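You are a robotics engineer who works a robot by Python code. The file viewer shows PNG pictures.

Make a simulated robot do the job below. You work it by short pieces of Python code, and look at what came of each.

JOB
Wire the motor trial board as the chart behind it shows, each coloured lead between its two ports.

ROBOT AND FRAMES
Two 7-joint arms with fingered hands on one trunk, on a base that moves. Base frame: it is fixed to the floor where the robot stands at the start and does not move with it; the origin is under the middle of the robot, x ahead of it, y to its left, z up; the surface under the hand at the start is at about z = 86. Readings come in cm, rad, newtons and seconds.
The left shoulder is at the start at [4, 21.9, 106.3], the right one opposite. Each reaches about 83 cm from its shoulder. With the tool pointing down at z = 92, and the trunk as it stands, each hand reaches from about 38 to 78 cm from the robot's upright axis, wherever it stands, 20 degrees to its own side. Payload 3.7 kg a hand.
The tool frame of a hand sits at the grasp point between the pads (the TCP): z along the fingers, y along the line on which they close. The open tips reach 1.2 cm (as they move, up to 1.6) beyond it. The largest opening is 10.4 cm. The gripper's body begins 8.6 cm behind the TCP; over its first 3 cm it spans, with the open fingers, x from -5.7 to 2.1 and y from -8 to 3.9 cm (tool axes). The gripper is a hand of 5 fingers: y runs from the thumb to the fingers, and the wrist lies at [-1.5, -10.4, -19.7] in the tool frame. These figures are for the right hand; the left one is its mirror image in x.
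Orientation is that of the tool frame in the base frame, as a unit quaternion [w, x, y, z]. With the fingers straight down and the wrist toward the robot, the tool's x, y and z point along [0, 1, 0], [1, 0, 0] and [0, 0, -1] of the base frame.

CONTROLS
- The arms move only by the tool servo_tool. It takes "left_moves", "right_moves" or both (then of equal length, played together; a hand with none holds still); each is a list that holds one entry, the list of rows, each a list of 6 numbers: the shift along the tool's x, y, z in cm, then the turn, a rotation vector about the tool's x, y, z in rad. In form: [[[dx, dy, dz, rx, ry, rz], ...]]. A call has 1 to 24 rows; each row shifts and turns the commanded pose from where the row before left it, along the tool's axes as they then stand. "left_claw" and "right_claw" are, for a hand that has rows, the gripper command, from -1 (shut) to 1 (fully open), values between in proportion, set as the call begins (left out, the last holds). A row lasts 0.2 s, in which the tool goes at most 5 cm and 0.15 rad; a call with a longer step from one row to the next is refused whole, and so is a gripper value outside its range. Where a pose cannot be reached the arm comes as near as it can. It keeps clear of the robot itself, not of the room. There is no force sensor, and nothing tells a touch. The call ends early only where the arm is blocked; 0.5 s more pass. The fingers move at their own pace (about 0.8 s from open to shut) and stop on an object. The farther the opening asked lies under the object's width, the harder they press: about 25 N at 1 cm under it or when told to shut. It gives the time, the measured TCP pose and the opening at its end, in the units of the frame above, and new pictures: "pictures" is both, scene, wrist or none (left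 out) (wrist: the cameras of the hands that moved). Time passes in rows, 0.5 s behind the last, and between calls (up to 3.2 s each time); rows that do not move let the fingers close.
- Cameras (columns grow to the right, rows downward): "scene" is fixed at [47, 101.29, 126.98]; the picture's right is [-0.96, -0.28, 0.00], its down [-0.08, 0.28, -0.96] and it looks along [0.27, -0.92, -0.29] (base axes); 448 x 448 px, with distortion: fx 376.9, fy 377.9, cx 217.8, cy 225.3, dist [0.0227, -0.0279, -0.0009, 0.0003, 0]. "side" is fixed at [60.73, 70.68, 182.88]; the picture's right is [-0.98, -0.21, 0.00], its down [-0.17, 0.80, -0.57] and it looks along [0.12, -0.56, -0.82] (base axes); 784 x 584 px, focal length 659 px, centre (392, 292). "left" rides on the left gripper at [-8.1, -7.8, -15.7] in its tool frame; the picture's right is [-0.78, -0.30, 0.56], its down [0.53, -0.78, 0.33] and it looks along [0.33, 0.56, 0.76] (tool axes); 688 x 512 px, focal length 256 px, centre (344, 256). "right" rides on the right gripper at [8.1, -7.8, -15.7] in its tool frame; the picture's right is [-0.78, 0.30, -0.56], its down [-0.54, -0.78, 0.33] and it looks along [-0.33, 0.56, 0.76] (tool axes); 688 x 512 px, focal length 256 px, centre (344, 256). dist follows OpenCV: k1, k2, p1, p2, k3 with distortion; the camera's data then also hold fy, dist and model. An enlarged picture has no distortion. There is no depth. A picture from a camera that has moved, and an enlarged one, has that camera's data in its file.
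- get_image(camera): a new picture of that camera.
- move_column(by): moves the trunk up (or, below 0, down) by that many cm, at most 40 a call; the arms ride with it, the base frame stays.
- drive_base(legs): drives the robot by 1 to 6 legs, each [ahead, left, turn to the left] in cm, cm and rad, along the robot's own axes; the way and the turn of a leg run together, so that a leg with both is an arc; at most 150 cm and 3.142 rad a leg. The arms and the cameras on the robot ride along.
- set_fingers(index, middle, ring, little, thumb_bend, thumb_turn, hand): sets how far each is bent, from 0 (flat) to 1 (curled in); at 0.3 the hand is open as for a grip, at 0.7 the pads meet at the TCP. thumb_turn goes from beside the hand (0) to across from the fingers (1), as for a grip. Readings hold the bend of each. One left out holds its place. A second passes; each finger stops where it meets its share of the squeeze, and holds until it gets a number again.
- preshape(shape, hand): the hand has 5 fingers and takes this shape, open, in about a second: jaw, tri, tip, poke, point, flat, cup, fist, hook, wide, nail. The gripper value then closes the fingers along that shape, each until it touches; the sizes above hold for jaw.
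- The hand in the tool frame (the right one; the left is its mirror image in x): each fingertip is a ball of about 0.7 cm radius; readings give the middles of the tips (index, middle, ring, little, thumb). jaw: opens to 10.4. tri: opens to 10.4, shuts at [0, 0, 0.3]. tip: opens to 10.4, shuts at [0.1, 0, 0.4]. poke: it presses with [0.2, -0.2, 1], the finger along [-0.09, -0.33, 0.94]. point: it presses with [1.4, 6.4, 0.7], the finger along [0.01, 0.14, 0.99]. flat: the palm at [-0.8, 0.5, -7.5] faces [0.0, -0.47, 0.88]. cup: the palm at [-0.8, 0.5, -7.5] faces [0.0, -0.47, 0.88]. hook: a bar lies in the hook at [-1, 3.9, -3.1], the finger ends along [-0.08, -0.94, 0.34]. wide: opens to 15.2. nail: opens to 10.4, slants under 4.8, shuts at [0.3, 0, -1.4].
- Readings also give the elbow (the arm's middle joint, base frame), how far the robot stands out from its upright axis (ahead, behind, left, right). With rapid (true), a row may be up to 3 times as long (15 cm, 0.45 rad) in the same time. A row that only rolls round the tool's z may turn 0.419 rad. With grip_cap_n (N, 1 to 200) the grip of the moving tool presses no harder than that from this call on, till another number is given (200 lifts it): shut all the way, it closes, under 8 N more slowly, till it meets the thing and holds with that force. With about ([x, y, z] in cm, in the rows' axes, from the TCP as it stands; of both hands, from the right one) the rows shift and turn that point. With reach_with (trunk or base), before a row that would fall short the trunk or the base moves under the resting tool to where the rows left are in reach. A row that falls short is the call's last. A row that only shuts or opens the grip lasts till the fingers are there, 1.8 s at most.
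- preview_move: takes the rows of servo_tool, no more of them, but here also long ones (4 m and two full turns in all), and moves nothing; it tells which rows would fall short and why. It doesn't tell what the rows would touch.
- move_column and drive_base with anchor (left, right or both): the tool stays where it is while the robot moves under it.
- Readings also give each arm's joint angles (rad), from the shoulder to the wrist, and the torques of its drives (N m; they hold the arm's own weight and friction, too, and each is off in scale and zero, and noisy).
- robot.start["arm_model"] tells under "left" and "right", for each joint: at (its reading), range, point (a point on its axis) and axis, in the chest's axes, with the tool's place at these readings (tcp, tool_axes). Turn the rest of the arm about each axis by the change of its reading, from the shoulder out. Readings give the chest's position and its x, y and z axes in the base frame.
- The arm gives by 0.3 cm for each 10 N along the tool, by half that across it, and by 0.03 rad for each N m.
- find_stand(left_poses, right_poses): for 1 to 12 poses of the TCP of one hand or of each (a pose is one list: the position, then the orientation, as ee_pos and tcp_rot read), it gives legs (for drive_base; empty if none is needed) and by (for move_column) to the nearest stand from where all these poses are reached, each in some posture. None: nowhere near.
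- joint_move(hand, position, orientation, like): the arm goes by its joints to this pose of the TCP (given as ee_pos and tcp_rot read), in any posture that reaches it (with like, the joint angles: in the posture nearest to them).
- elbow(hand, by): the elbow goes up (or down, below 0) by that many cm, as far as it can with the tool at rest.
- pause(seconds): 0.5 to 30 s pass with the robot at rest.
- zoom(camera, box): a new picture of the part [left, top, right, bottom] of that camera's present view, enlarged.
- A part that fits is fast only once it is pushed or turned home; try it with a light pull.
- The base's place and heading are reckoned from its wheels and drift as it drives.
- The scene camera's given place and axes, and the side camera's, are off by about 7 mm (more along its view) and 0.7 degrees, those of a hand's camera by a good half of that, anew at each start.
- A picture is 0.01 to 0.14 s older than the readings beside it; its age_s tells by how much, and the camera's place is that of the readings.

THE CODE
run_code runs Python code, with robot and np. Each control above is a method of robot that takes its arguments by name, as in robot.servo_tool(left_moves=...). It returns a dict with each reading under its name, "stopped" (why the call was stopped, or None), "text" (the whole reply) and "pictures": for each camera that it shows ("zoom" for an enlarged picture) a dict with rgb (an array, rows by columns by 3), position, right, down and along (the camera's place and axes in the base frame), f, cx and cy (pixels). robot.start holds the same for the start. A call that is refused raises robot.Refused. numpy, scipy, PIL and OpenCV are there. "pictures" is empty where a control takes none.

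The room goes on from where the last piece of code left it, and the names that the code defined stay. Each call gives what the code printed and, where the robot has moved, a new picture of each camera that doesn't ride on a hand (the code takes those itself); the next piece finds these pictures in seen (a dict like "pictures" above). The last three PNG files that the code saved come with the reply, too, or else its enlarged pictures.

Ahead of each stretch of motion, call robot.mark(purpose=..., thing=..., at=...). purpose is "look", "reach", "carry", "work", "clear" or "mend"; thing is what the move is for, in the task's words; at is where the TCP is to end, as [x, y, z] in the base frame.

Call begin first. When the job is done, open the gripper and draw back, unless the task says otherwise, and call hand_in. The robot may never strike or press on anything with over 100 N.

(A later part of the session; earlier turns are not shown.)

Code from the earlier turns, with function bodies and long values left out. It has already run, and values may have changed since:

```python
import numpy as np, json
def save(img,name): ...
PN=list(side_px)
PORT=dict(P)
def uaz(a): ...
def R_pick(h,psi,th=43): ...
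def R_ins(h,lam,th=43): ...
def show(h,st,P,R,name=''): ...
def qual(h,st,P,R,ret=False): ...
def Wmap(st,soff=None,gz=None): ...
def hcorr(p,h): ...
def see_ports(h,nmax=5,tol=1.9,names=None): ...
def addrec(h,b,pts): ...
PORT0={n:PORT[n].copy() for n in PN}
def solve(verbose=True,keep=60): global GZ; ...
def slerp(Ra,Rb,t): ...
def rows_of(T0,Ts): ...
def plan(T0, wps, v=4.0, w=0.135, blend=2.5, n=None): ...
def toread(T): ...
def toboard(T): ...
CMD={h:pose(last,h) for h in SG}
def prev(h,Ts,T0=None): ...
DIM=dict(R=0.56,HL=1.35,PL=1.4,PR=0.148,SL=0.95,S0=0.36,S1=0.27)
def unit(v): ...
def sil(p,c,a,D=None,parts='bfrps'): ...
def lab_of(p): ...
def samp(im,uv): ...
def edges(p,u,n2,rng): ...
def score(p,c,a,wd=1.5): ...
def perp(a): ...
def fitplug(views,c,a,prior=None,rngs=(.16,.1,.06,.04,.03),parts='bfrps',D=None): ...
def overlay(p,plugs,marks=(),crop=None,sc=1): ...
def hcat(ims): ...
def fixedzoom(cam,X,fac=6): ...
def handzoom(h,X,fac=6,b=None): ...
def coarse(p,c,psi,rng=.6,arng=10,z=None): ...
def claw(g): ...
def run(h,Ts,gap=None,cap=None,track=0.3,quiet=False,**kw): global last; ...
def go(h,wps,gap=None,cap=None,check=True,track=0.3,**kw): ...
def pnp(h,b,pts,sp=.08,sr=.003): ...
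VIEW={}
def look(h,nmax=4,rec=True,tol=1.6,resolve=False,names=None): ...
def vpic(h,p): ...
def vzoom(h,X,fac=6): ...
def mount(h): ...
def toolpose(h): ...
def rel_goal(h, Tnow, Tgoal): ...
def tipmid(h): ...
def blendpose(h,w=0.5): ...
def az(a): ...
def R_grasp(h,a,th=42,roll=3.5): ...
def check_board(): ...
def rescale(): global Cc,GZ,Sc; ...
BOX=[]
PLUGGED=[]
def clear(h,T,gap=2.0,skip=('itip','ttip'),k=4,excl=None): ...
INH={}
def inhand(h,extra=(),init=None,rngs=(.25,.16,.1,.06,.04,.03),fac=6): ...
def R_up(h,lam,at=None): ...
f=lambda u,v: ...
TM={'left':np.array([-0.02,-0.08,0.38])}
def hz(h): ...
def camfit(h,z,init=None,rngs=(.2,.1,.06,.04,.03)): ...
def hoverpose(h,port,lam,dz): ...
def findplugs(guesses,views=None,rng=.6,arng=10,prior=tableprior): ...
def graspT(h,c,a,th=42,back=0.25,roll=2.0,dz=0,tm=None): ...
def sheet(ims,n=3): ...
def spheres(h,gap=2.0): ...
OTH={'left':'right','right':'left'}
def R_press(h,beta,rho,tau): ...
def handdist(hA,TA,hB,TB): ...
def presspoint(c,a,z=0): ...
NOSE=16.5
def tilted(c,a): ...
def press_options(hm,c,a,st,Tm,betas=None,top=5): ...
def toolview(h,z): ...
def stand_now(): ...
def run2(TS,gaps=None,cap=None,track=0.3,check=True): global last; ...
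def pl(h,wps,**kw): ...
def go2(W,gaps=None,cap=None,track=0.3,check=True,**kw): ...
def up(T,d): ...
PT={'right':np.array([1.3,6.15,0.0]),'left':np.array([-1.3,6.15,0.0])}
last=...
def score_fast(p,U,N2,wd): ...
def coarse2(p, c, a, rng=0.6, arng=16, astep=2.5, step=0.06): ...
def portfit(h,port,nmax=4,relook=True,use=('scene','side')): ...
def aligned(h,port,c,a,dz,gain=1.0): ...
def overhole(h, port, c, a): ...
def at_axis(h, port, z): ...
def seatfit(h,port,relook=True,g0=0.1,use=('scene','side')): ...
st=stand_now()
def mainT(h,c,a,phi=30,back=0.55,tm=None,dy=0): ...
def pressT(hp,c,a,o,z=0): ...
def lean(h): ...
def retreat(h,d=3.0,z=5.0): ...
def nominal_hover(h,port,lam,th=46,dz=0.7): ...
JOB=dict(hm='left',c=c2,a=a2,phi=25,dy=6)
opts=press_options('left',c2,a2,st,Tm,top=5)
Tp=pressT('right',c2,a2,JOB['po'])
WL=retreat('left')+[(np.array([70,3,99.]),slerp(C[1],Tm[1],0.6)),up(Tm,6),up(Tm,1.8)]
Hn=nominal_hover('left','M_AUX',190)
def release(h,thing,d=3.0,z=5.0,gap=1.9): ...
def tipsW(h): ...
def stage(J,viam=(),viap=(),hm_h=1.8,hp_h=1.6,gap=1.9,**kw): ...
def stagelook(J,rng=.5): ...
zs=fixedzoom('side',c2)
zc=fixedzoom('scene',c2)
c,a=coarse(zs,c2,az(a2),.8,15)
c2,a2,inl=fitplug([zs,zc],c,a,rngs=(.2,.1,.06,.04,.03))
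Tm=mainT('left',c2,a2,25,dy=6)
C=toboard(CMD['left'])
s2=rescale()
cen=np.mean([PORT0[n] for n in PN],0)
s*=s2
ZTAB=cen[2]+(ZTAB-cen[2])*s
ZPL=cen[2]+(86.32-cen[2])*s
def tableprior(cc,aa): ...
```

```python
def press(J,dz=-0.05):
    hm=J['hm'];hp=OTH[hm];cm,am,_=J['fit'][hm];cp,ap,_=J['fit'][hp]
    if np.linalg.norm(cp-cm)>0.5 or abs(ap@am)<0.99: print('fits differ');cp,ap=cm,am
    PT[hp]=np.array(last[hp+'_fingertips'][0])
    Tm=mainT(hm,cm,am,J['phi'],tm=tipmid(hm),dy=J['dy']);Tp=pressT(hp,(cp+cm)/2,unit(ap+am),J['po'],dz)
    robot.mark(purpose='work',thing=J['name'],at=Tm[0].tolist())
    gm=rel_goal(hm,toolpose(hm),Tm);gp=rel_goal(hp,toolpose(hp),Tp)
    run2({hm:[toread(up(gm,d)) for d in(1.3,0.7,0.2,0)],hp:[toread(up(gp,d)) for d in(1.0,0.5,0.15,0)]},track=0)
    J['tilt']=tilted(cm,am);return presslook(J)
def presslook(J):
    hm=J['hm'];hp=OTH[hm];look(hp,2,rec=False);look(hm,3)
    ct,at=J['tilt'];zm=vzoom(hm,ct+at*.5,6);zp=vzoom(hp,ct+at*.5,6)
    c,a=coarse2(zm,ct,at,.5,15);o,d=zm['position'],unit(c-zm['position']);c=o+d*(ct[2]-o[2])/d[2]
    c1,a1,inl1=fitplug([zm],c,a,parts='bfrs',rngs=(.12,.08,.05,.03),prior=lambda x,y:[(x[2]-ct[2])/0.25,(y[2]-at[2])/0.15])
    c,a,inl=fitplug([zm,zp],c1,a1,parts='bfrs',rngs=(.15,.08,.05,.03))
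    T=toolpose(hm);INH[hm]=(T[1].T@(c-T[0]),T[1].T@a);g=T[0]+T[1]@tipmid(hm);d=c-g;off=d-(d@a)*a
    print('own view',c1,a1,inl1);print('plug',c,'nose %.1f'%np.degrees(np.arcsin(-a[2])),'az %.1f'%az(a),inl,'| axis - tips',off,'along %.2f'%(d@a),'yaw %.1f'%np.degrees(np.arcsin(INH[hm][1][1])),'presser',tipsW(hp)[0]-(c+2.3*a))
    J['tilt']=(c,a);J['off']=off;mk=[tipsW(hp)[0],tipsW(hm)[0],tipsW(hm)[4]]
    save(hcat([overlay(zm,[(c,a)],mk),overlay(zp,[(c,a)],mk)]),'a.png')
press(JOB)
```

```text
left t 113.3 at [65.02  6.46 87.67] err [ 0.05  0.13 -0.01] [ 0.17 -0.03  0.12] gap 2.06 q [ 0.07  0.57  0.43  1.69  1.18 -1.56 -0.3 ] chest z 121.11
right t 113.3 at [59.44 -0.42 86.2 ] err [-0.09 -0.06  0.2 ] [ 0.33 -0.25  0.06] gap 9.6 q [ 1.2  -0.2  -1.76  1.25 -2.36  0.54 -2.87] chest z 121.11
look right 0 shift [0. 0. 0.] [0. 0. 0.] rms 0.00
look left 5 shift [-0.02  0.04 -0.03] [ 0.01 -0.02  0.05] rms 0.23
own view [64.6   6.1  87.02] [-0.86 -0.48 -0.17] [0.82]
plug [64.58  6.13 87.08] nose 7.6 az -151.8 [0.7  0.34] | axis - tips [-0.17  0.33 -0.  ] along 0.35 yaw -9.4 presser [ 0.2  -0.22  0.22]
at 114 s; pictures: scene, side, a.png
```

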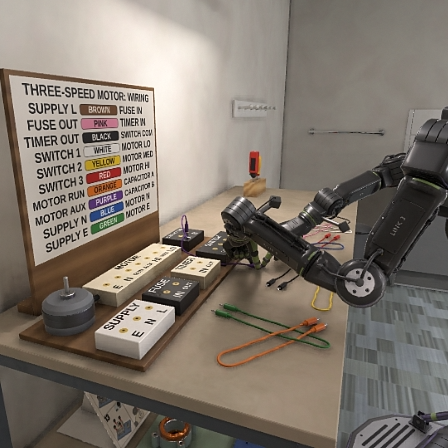

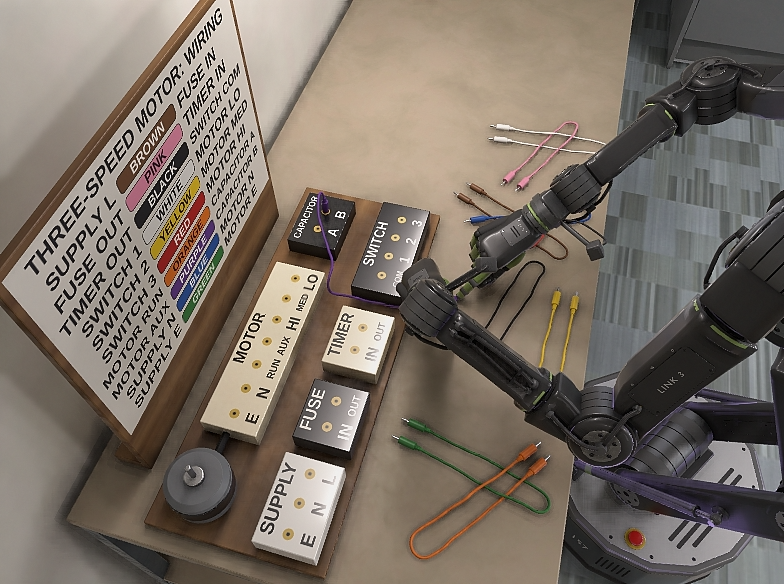

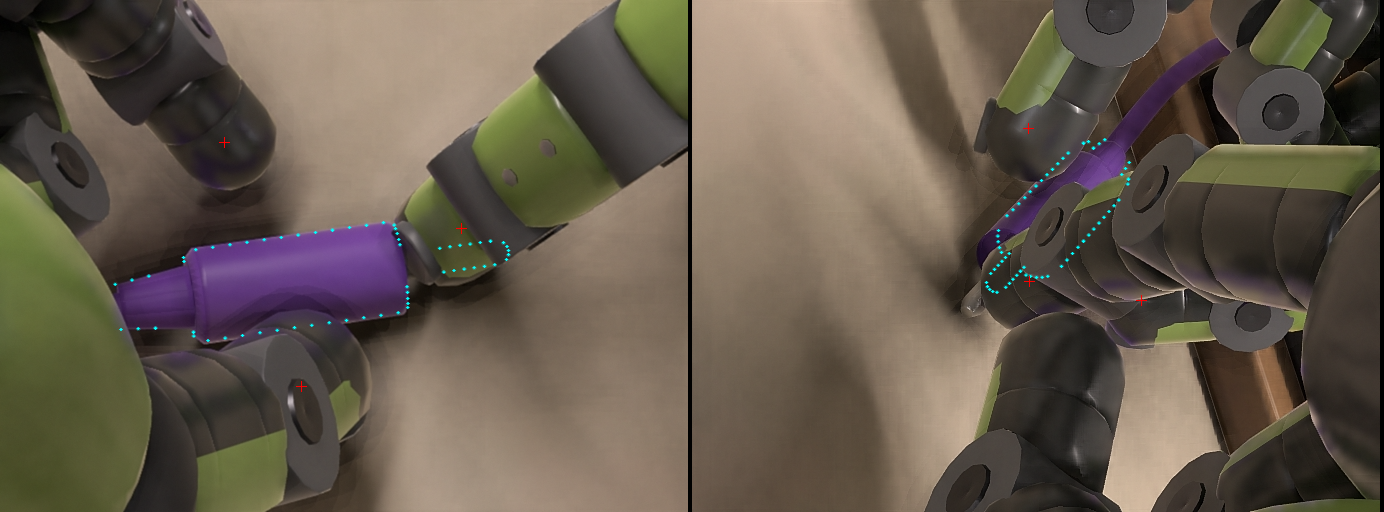

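```python
def presslook(J,relook=True):
    hm=J['hm'];hp=OTH[hm]
    if relook: look(hp,2,rec=False);look(hm,3)
    ct,at=J['tilt'];zm=vzoom(hm,ct+at*.5,6);zp=vzoom(hp,ct+at*.5,6)
    z0=ZTAB+0.56*np.cos(np.radians(NOSE))+1.35*np.sin(np.radians(NOSE));s0=-np.sin(np.radians(NOSE))
    c,a=coarse2(zm,ct,at,.6,15);o,d=zm['position'],unit(c-zm['position']);c=o+d*(z0-o[2])/d[2];a=unit(a-d*(a[2]-s0)/d[2])
    c,a,inl=fitplug([zm],c,a,parts='bfrs',rngs=(.12,.08,.05,.03),prior=lambda x,y:[(x[2]-z0)/0.01,(y[2]-s0)/0.005])
    T=toolpose(hm);INH[hm]=(T[1].T@(c-T[0]),T[1].T@a);g=T[0]+T[1]@tipmid(hm);d=c-g;off=d-(d@a)*a
    print('plug',c,'az %.1f'%az(a),inl,'| axis - tips',off,'along %.2f'%(d@a),'yaw %.1f'%np.degrees(np.arcsin(INH[hm][1][1])),'presser',tipsW(hp)[0]-(c+2.3*a))
    J['tilt']=(c,a);J['off']=off;J['along']=d@a;mk=[tipsW(hp)[0],tipsW(hm)[0],tipsW(hm)[4]]
    save(hcat([overlay(zm,[(c,a)],mk),overlay(zp,[(c,a)],mk)]),'a.png')
JOB['tilt']=tilted(*JOB['fit']['left'][:2]);presslook(JOB,False)
```

```text
plug [64.67  6.   86.72] az -147.9 [0.77] | axis - tips [-0.05  0.25 -0.29] along 0.41 yaw -5.4 presser [-0.03 -0.    0.93]
at 114 s; pictures: a.png
```

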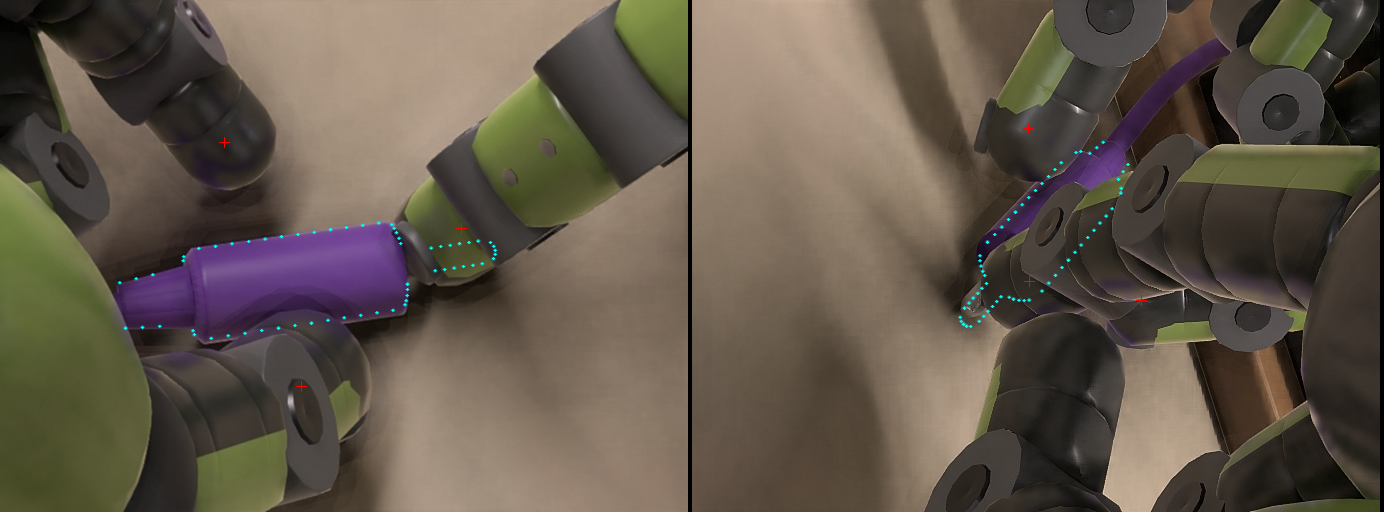

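```python
def centre(J,extra=(0,0,0.06),thr=0.12):
    hm=J['hm'];c,a=J['tilt'];d=J['off']+np.array(extra)+a*np.clip(J['along']-0.55,-0.3,0.3)
    if np.linalg.norm(J['off']+np.array(extra))<thr: return False
    run2({hm:[toread(up(toboard(CMD[hm]),d))]},track=0,check=False);presslook(J);return True
def pinch(J,cap=20):
    hm=J['hm'];run2({hm:[CMD[hm]]*2},gaps={hm:0},cap=cap,track=0,check=False);f=np.array(last[hm+'_fingertips']);print('tips',f[0],f[4],'apart %.2f'%np.linalg.norm(f[0]-f[4]))
    return np.linalg.norm(f[0]-f[4])>1.9
centre(JOB)
if np.linalg.norm(JOB['off'])<0.22:
    pinch(JOB);h='left';z=hz(h);save(z['rgb'],'b.png')
```

```text
left t 114.1 at [65.02  6.58 87.53] err [-0.02 -0.07  0.04] [ 0.23 -0.27 -0.  ] gap 2.04 q [ 0.07  0.57  0.44  1.69  1.18 -1.56 -0.31] chest z 121.11
look right 0 shift [0. 0. 0.] [0. 0. 0.] rms 0.00
look left 6 shift [-0.04  0.   -0.03] [-0.04 -0.06  0.04] rms 0.50
plug [64.64  6.03 86.72] az -149.0 [0.66] | axis - tips [-0.    0.03 -0.03] along 0.50 yaw -6.4 presser [ 0.   -0.06  0.91]
left t 115.8 at [65.06  6.72 87.41] err [ 0.02  0.07 -0.08] [ 0.11 -0.17  0.15] gap 0.85 q [ 0.07  0.57  0.44  1.68  1.18 -1.56 -0.31] chest z 121.11
tips [-0.11  0.94  0.23] [ 0.06 -1.17  0.19] apart 2.12
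at 116 s; pictures: scene, side, a.png, b.png
```

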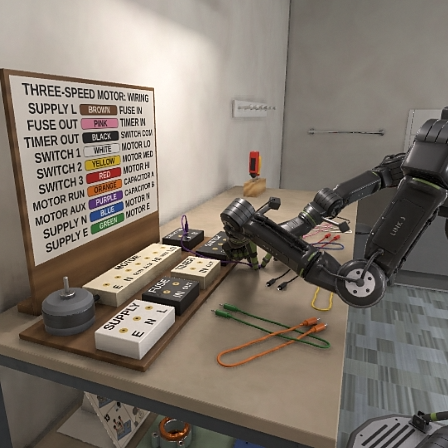

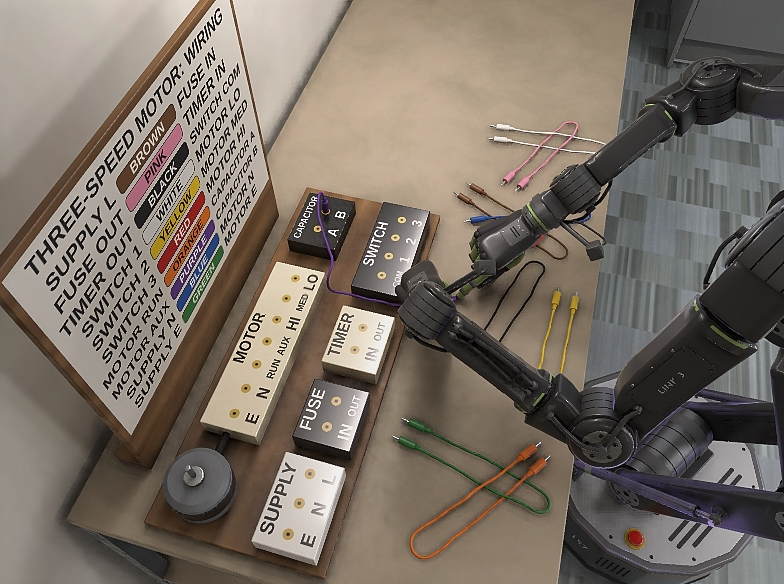

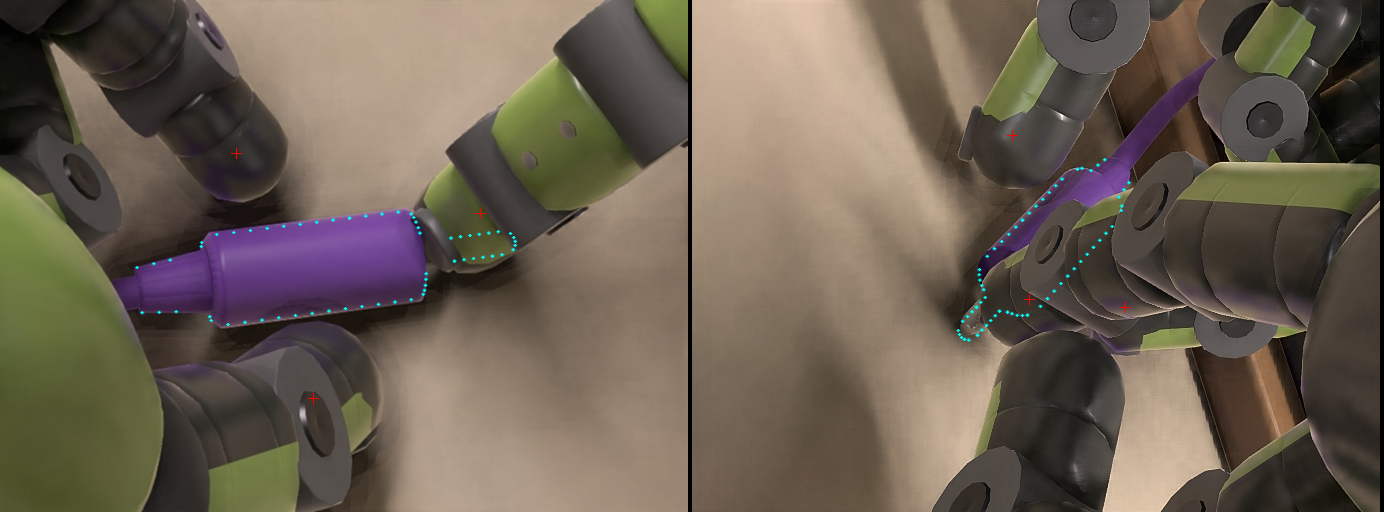

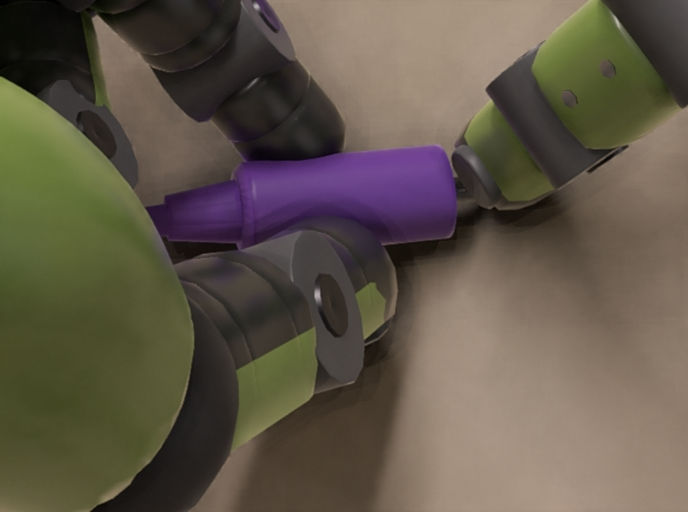

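```python
def carry(J,port,lam,via,park,dz=0.7,lift=4.0,w=0.125,v=3.8,last_via=(2.5,3.0)):
    hm=J['hm'];hp=OTH[hm];ct,at=INH[hm];at2=unit(at*[1,0.4,1]);tm=tipmid(hm);INH[hm]=(tm+((ct-tm)@at)*at2,at2)
    H=hoverpose(hm,port,lam,dz);C=toboard(CMD[hm]);print('clear at seat',clear(hm,up(H,-dz-1.05),1.1,k=3))
    robot.mark(purpose='carry',thing=J['name']+' to '+port,at=H[0].tolist())
    W=[(C[0]+[0,0,lift],slerp(C[1],H[1],0.06))]+[(np.array(p,float),slerp(C[1],H[1],f)) for p,f in via]+[up(H,uaz(lam)*last_via[0]+[0,0,last_via[1]]),H]
    TS={hm:[CMD[hm]]+pl(hm,W,w=w,v=v)}
    if park is not None:
        Cp=toboard(CMD[hp]);TS[hp]=pl(hp,[up(Cp,-Cp[1][:,1]*[1,1,0]*1.5+[0,0,3]),up(Cp,park)],v=3.2,blend=1.2)
    print('rows',len(TS[hm]));ok=run2(TS)
    if ok: f=np.array(last[hm+'_fingertips']);print('tips',f[0],f[4],'apart %.2f'%np.linalg.norm(f[0]-f[4]))
    return ok
port='M_AUX'
if carry(JOB,port,190,[((72,12,99),0.55)],[-10,-14,13]):
    c,a,im=portfit('left',port);save(im,'a.png')
```

```text
clear at seat [(1.33, 'ttip', 'M_LO'), (1.52, 'itip', 'M_LO'), (2.25, 'iDIP', 'M_LO')]
rows 15
left t 119.3 at [91.36 22.81 94.57] err [ 0.12  0.03 -0.08] [ 0.16 -0.02 -0.21] gap 0.8 q [ 0.31  0.86  0.41  1.15  1.23 -0.96 -1.77] chest z 120.99
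right t 119.3 at [ 49.47 -14.27  99.11] err [-0.13  0.14  0.11] [ 0.25 -0.22 -0.11] gap 9.6 q [ 1.66  0.34 -1.84  1.94 -2.16  0.54 -2.72] chest z 120.99
tips [-0.16  0.9   0.35] [ 0.12 -1.18  0.25] apart 2.10
look left 5 shift [-0.04 -0.13  0.  ] [-0.19  0.15 -0.03] rms 0.60
in hand [-0.33 -0.01  0.71] [-0.76 -0.17  0.63] off [0.05 0.2  0.11] along 0.47 [0.84 0.77 0.48] 
 tip-port [0.18 0.29 0.54] axis [-0.05  0.12 -0.99]
at 124 s; pictures: scene, side, a.png
```

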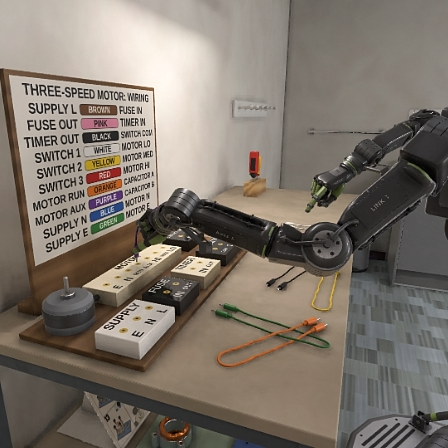

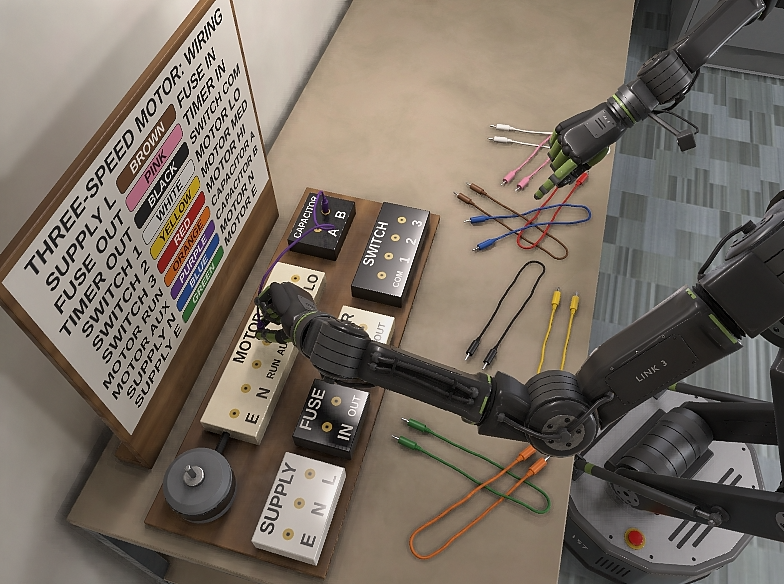

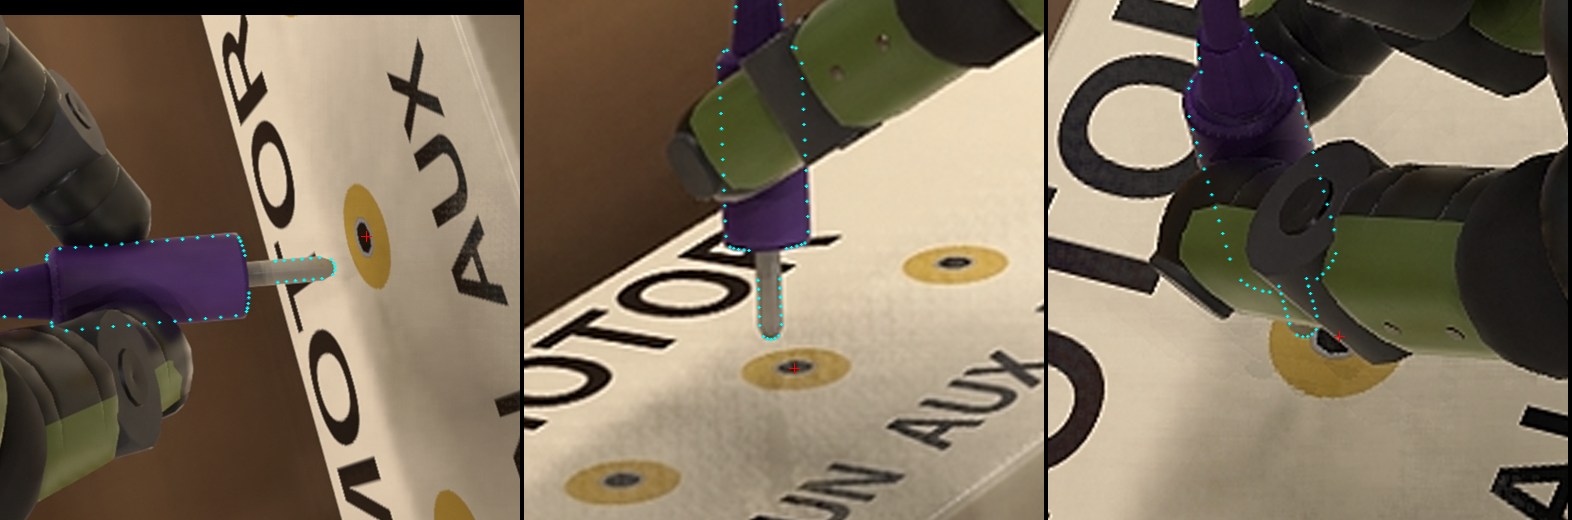

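```python
check_board()
def enter(h,port,c,a,name,maxit=4,use=('scene','side')):
    robot.mark(purpose='work',thing=name+' into '+port,at=(PORT[port]+[0,0,2]).tolist());ims=[]
    for it in range(maxit+1):
        e=c+2.75*a-PORT[port];tilt=np.degrees(np.arccos(-a[2]))
        if np.linalg.norm(e[:2])<0.085 and tilt<5.5 and e[2]<0.45: break
        if it==maxit or tilt>25 or np.linalg.norm(e[:2])>1.5: print('not aligned');return None,c,a,ims
        A=aligned(h,port,c,a,0.25 if tilt>3.5 else 0.18,gain=0.9 if tilt>3.5 else 0)
        if not run2({h:pl(h,[A],v=1.5,w=0.08)},track=0,check=False): return None,c,a,ims
        c,a,im=portfit(h,port,3,use=use);ims.append(im)
    C=toboard(CMD[h]);d=-e*[1,1,0]*0.7
    run2({h:[toread(up(C,d+[0,0,-e[2]*.8])),toread(up(C,d+[0,0,-e[2]-0.42]))]},track=0,check=False)
    c,a,im=portfit(h,port,3,use=use);ims.append(im);e=c+2.75*a-PORT[port]
    return bool(e[2]<-0.17 and np.linalg.norm(e[:2])<0.16),c,a,ims
ok,c,a,ims=enter('left',port,c,a,'purple plug');print(ok);save(np.vstack(ims[-2:]),'a.png')
```

```text
[('SUP_E', array([-0.,  0.])), ('M_LO', array([-0.01,  0.  ])), ('M_N', array([0., 0.])), ('M_E', array([-0.,  0.]))]
left t 130.8 at [90.85 22.8  94.36] err [-0.09 -0.07  0.01] [ 0.24 -0.01 -0.14] gap 0.57 q [ 0.26  0.81  0.5   1.15  1.32 -0.94 -1.84] chest z 120.98
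look left 4 shift [ 0.1  -0.06  0.15] [-0.68 -0.02  0.11] rms 1.32
in hand [-0.33 -0.    0.74] [-0.78 -0.17  0.6 ] off [0.09 0.15 0.16] along 0.49 [0.82 0.74 0.48] 
 tip-port [-0.19 -0.13  0.29] axis [-0.04  0.   -1.  ]
left t 137.8 at [91.21 22.97 94.22] err [ 0.08 -0.03 -0.01] [-0.17 -0.04 -0.09] gap 0.57 q [ 0.28  0.81  0.5   1.13  1.33 -0.94 -1.86] chest z 120.99
look left 3 shift [ 0.01 -0.06 -0.02] [-0.09  0.01  0.08] rms 0.34
in hand [-0.33 -0.    0.73] [-0.78 -0.17  0.6 ] off [0.09 0.15 0.16] along 0.49 [0.75 0.79 0.44] 
 tip-port [0.04 0.01 0.21] axis [-0.04  0.   -1.  ]
left t 138.5 at [91.04 22.92 93.65] err [-0.06 -0.07  0.04] [-0.17 -0.04 -0.09] gap 0.57 q [ 0.27  0.81  0.5   1.12  1.34 -0.93 -1.88] chest z 120.99
look left 3 shift [0.05 0.01 0.02] [-0.09 -0.01  0.1 ] rms 0.33
in hand [-0.29  0.01  0.73] [-0.78 -0.17  0.6 ] off [0.05 0.15 0.11] along 0.49 [0.67 0.75 0.43] 
 tip-port [-0.02 -0.   -0.3 ] axis [-0.04 -0.   -1.  ]
True
at 139 s; pictures: scene, side, a.png
```

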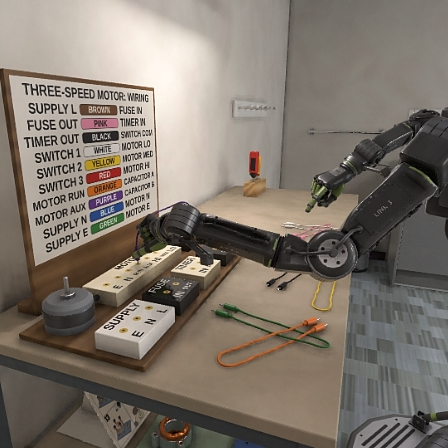

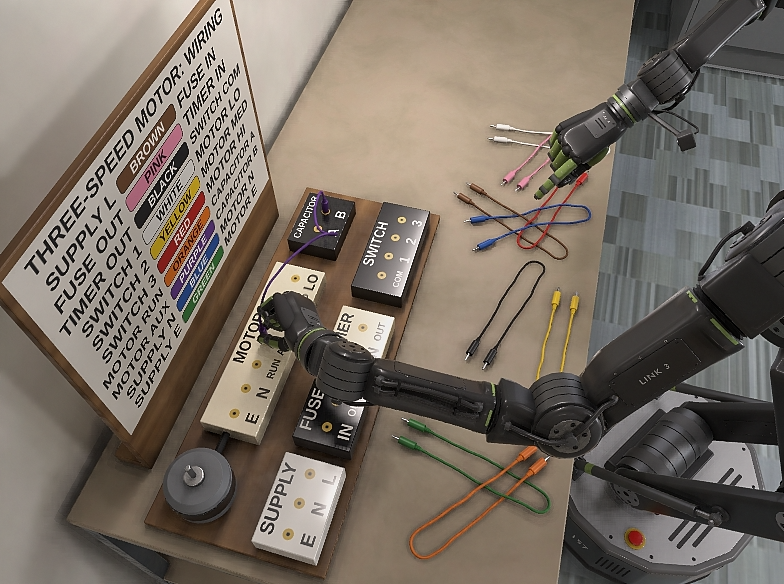

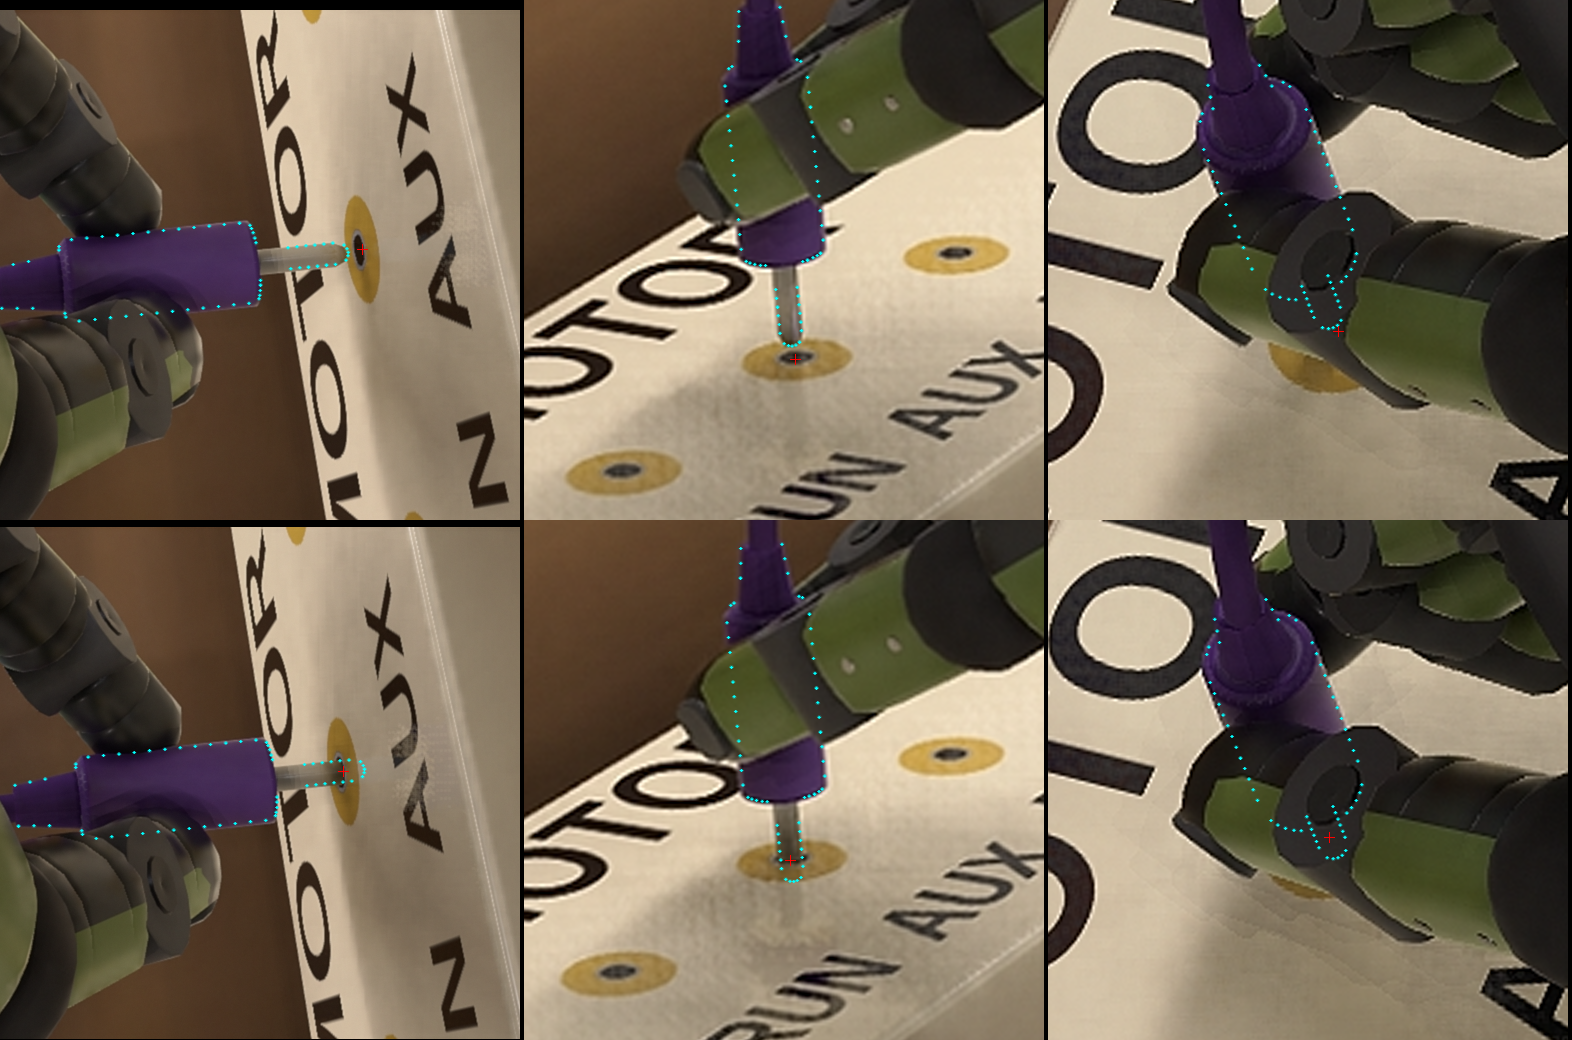

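```python
h='left';T=toolpose(h);rem=(c+1.35*a-PORT[port])[2];print(rem,clear(h,up(T,-rem-0.3),1.1,k=4),VIEW[h]['o'])
def pushhome(h,port,c,a,over=0.6,cap=30):
    d=overhole(h,port,c,a);rem=(c+1.35*a-PORT[port])[2];C=toboard(CMD[h])
    run2({h:[toread(up(C,d*f+[0,0,-z])) for f,z in((.7,rem*.35),(1,rem-.35),(1,rem+over*.3),(1,rem+over))]},cap=cap,track=0,check=False)
    print(last[h+'_fingertips'][0],last[h+'_fingertips'][4],last[h+'_joint torques'])
    return up(C,d+[0,0,-rem])
if clear(h,up(T,-rem-0.3),1.1,k=1)[0][0]>0.3:
    print(last['left_joint torques']);C0=pushhome(h,port,c,a)
    c,a,im=seatfit(h,port,g0=0.2);save(im,'a.png');T=toolpose(h);print('tips at',T[0]+T[1]@tipmid(h)-PORT[port])
```

```text
1.0940160552756168 [(0.46, 'ttip', 'M_LO'), (0.97, 'itip', 'M_LO'), (1.44, 'tIP', 'M_LO'), (1.77, 'iDIP', 'M_LO')] [72.79 27.56 96.08]
[8.94, 12.95, 4.43, 3.39, 0.62, 0.32, 0.06]
left t 139.7 at [90.85 22.85 92.75] err [-0.14 -0.13  0.84] [-0.37 -0.73 -0.02] gap 0.41 q [ 0.27  0.79  0.51  1.1   1.35 -0.92 -1.92] chest z 121.17
[-0.02, 1.0, 0.41] [0.51, -0.87, 0.21] [4.76, 9.41, 1.74, 0.85, -0.76, -0.33, 0.16]
look left 5 shift [-0.09 -0.01  0.01] [-0.07 -0.04  0.04] rms 0.60
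face - port [-0.01 -0.03  0.48] [-0.03  0.05 -1.  ] [0.77 0.7  0.52]
tips at [-0.02  0.01  2.15]
at 140 s; pictures: scene, side, a.png
```

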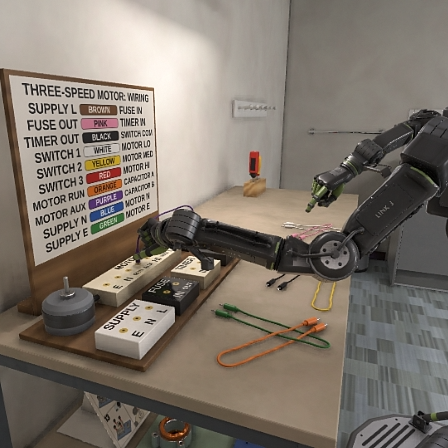

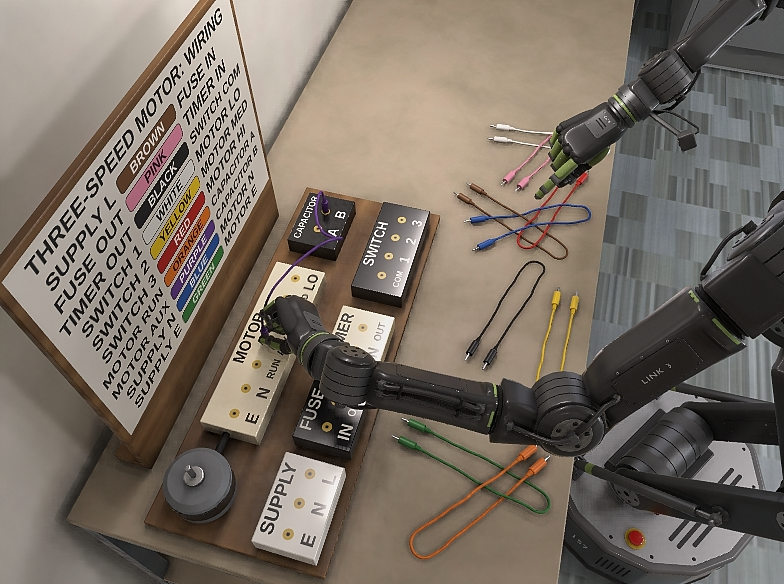

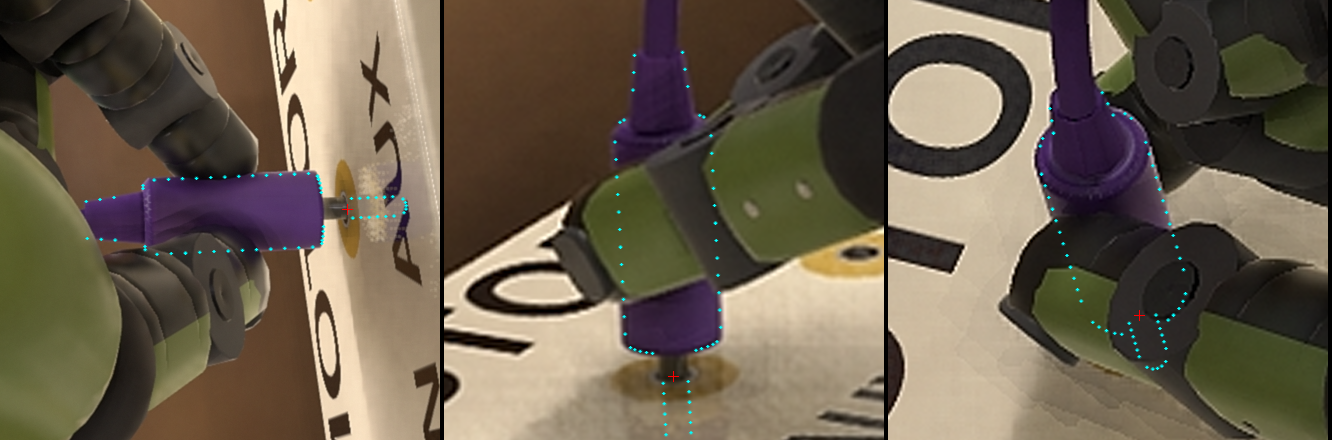

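```python
C=toboard(CMD[h]);run2({h:[toread(up(C,[0,0.05,-z])) for z in(.3,.6)]},track=0,check=False);print(last[h+'_fingertips'][0],last[h+'_fingertips'][4],last[h+'_joint torques'])
c,a,im=seatfit(h,port,g0=0.2);save(im,'a.png');T=toolpose(h);print('tips at',T[0]+T[1]@tipmid(h)-PORT[port],clear(h,T,1.1))
```

```text
left t 140.3 at [90.86 23.12 92.47] err [-0.13  0.09  1.16] [-0.56 -0.85 -0.12] gap 0.33 q [ 0.27  0.78  0.51  1.08  1.36 -0.92 -1.94] chest z 121.17
[-0.17, 1.11, 0.51] [0.65, -0.69, 0.0] [1.67, 8.23, 1.21, -0.2, -1.25, -0.44, 0.22]
look left 3 shift [-0.02 -0.07  0.05] [0.07 0.03 0.01] rms 0.35
face - port [-0.02 -0.01  0.46] [-0.04  0.07 -1.  ] [0.73 0.7  0.5 ]
tips at [-0.09 -0.06  1.9 ] [(0.57, 'ttip', 'M_LO'), (1.1, 'itip', 'M_LO'), (1.53, 'tIP', 'M_LO'), (1.89, 'iDIP', 'M_LO')]
at 140 s; pictures: scene, side, a.png
```

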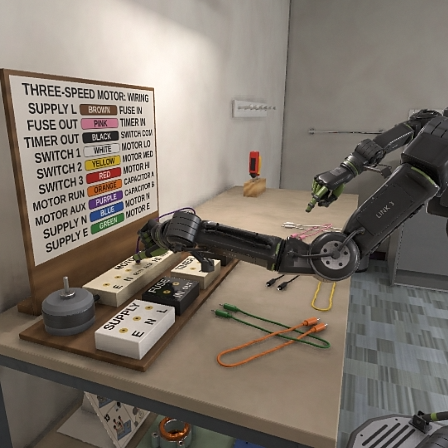

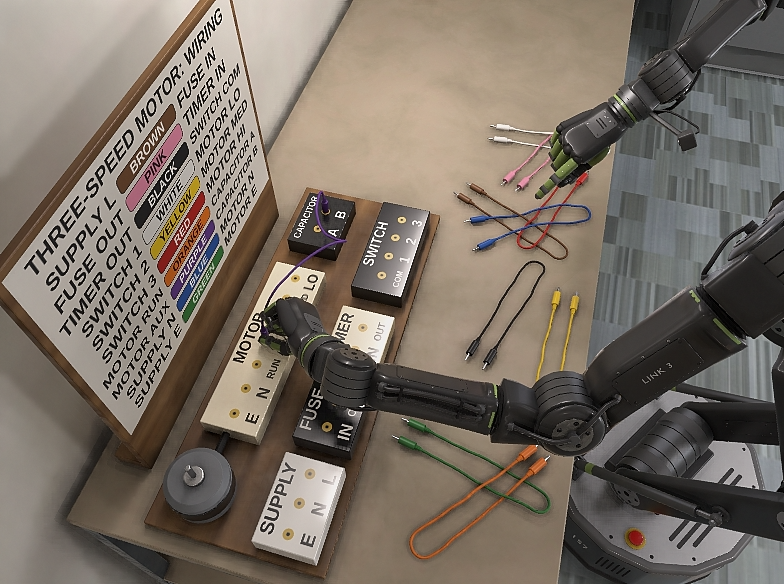

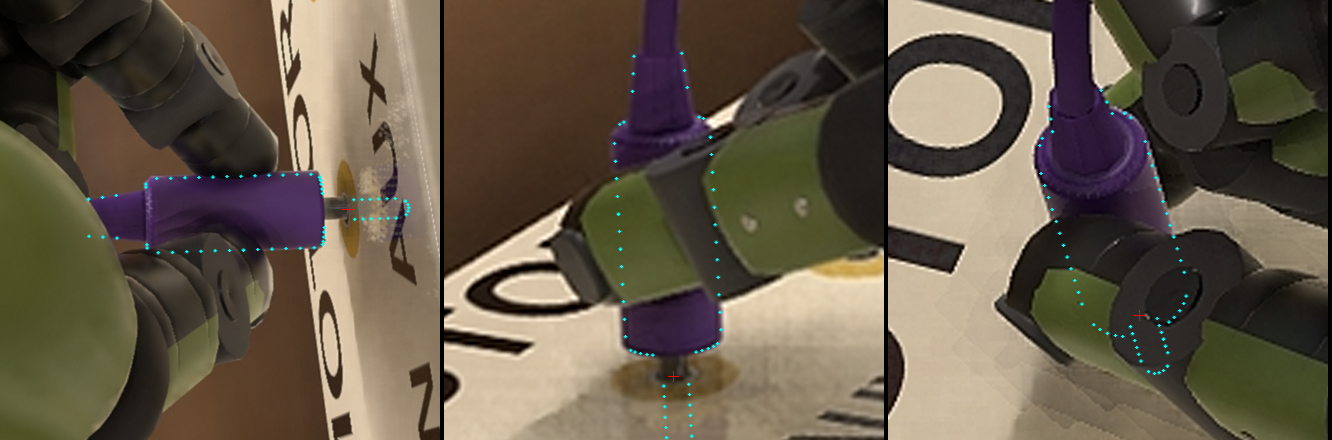

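```python
def toshoulder(h,port,gap_under,name):
    P_=PORT[port];Rk=toboard(CMD[h])[1];G0=(P_+[0,0,gap_under+3.5]-Rk@TM[h],Rk)
    robot.mark(purpose='work',thing=name+' into '+port,at=G0[0].tolist())
    T=toolpose(h);g=(T[0]+T[1]@tipmid(h)-P_)[2];d=gap_under+3.5-g
    run2({h:[toread(up(G0,-d+0.1)),toread(up(G0,-d*.8)),toread(up(G0,-d*.3)),toread(G0)]},gaps={h:1.7},check=False)
    c,a,im=seatfit(h,port,g0=gap_under);T=toolpose(h);print('tips at',T[0]+T[1]@tipmid(h)-P_);return c,a,im
def shoulderpress(h,port,c,a,over=0.85):
    T=toolpose(h);g=T[0]+T[1]@tipmid(h);gapu=(c+1.35*a-PORT[port])[2]
    want=c-2.15*a;want[:2]=(want[:2]+PORT[port][:2])/2;d=want-g
    C=up(toboard(CMD[h]),d);print('shift',d)
    run2({h:[toread(C)]*2},gaps={h:0},cap=25,track=0,check=False)
    tot=gapu+over
    run2({h:[toread(up(C,-tot*f)) for f in(.35,.65,.88,1)]},track=0,check=False);print(last[h+'_fingertips'][0],last[h+'_fingertips'][4],last[h+'_joint torques'])
    c,a,im=seatfit(h,port,g0=0.1);return c,a,im,up(C,-gapu)
def pulltest(h,port,Cn):
    C=toboard(CMD[h]);d=Cn[0][2]-C[0][2]
    run2({h:[toread(up(C,z)) for z in(d*.5,d,d+.3,d+.55)]},cap=2,track=0,check=False)
    c,a,im=seatfit(h,port,g0=0.05);g=(c+1.35*a-PORT[port])[2];print('after pull, gap %.2f'%g)
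    if g<0.1 and port not in PLUGGED: PLUGGED.append(port)
    return g,im
c,a,im1=toshoulder(h,port,0.45,'purple plug');ims=[im1]
if np.linalg.norm((c+1.35*a-PORT[port])[:2])<0.2 and (c+1.35*a-PORT[port])[2]<0.7:
    c,a,im2,Cn=shoulderpress(h,port,c,a);ims.append(im2)
    if (c+1.35*a-PORT[port])[2]<0.1: g,im3=pulltest(h,port,Cn);ims.append(im3)
save(np.vstack(ims),'a.png')
```

```text
left t 141.7 at [91.04 22.89 94.69] err [-0.08  0.07  0.02] [-0.18  0.06 -0.09] gap 1.89 q [ 0.27  0.82  0.5   1.15  1.32 -0.94 -1.84] chest z 121.14
look left 4 shift [ 0.06 -0.08 -0.03] [-0.04  0.08 -0.06] rms 0.41
face - port [0.   0.01 0.47] [-0.03  0.01 -1.  ] [1.   0.68 0.39]
tips at [-0.09  0.03  3.94]
shift [ 0.14 -0.05  0.03]
left t 142.7 at [91.17 22.72 94.83] err [-0.07 -0.07  0.13] [-0.13  0.04 -0.06] gap 0.43 q [ 0.28  0.82  0.49  1.14  1.32 -0.94 -1.84] chest z 121.15
left t 144.0 at [90.78 22.69 94.52] err [-0.46 -0.1   1.14] [-0.51 -0.9   0.18] gap 0.0 q [ 0.27  0.81  0.5   1.13  1.34 -0.93 -1.87] chest z 121.06
[-0.16, 0.18, 0.34] [0.22, -0.43, 0.09] [4.68, 9.02, 1.39, 0.51, -1.01, 0.35, 0.04]
look left 5 shift [-0.03 -0.02  0.06] [-0.18  0.15 -0.14] rms 0.54
face - port [0.07 0.   0.46] [-0.09  0.03 -1.  ] [0.7  0.84 0.73]
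at 144 s; pictures: scene, side, a.png
```

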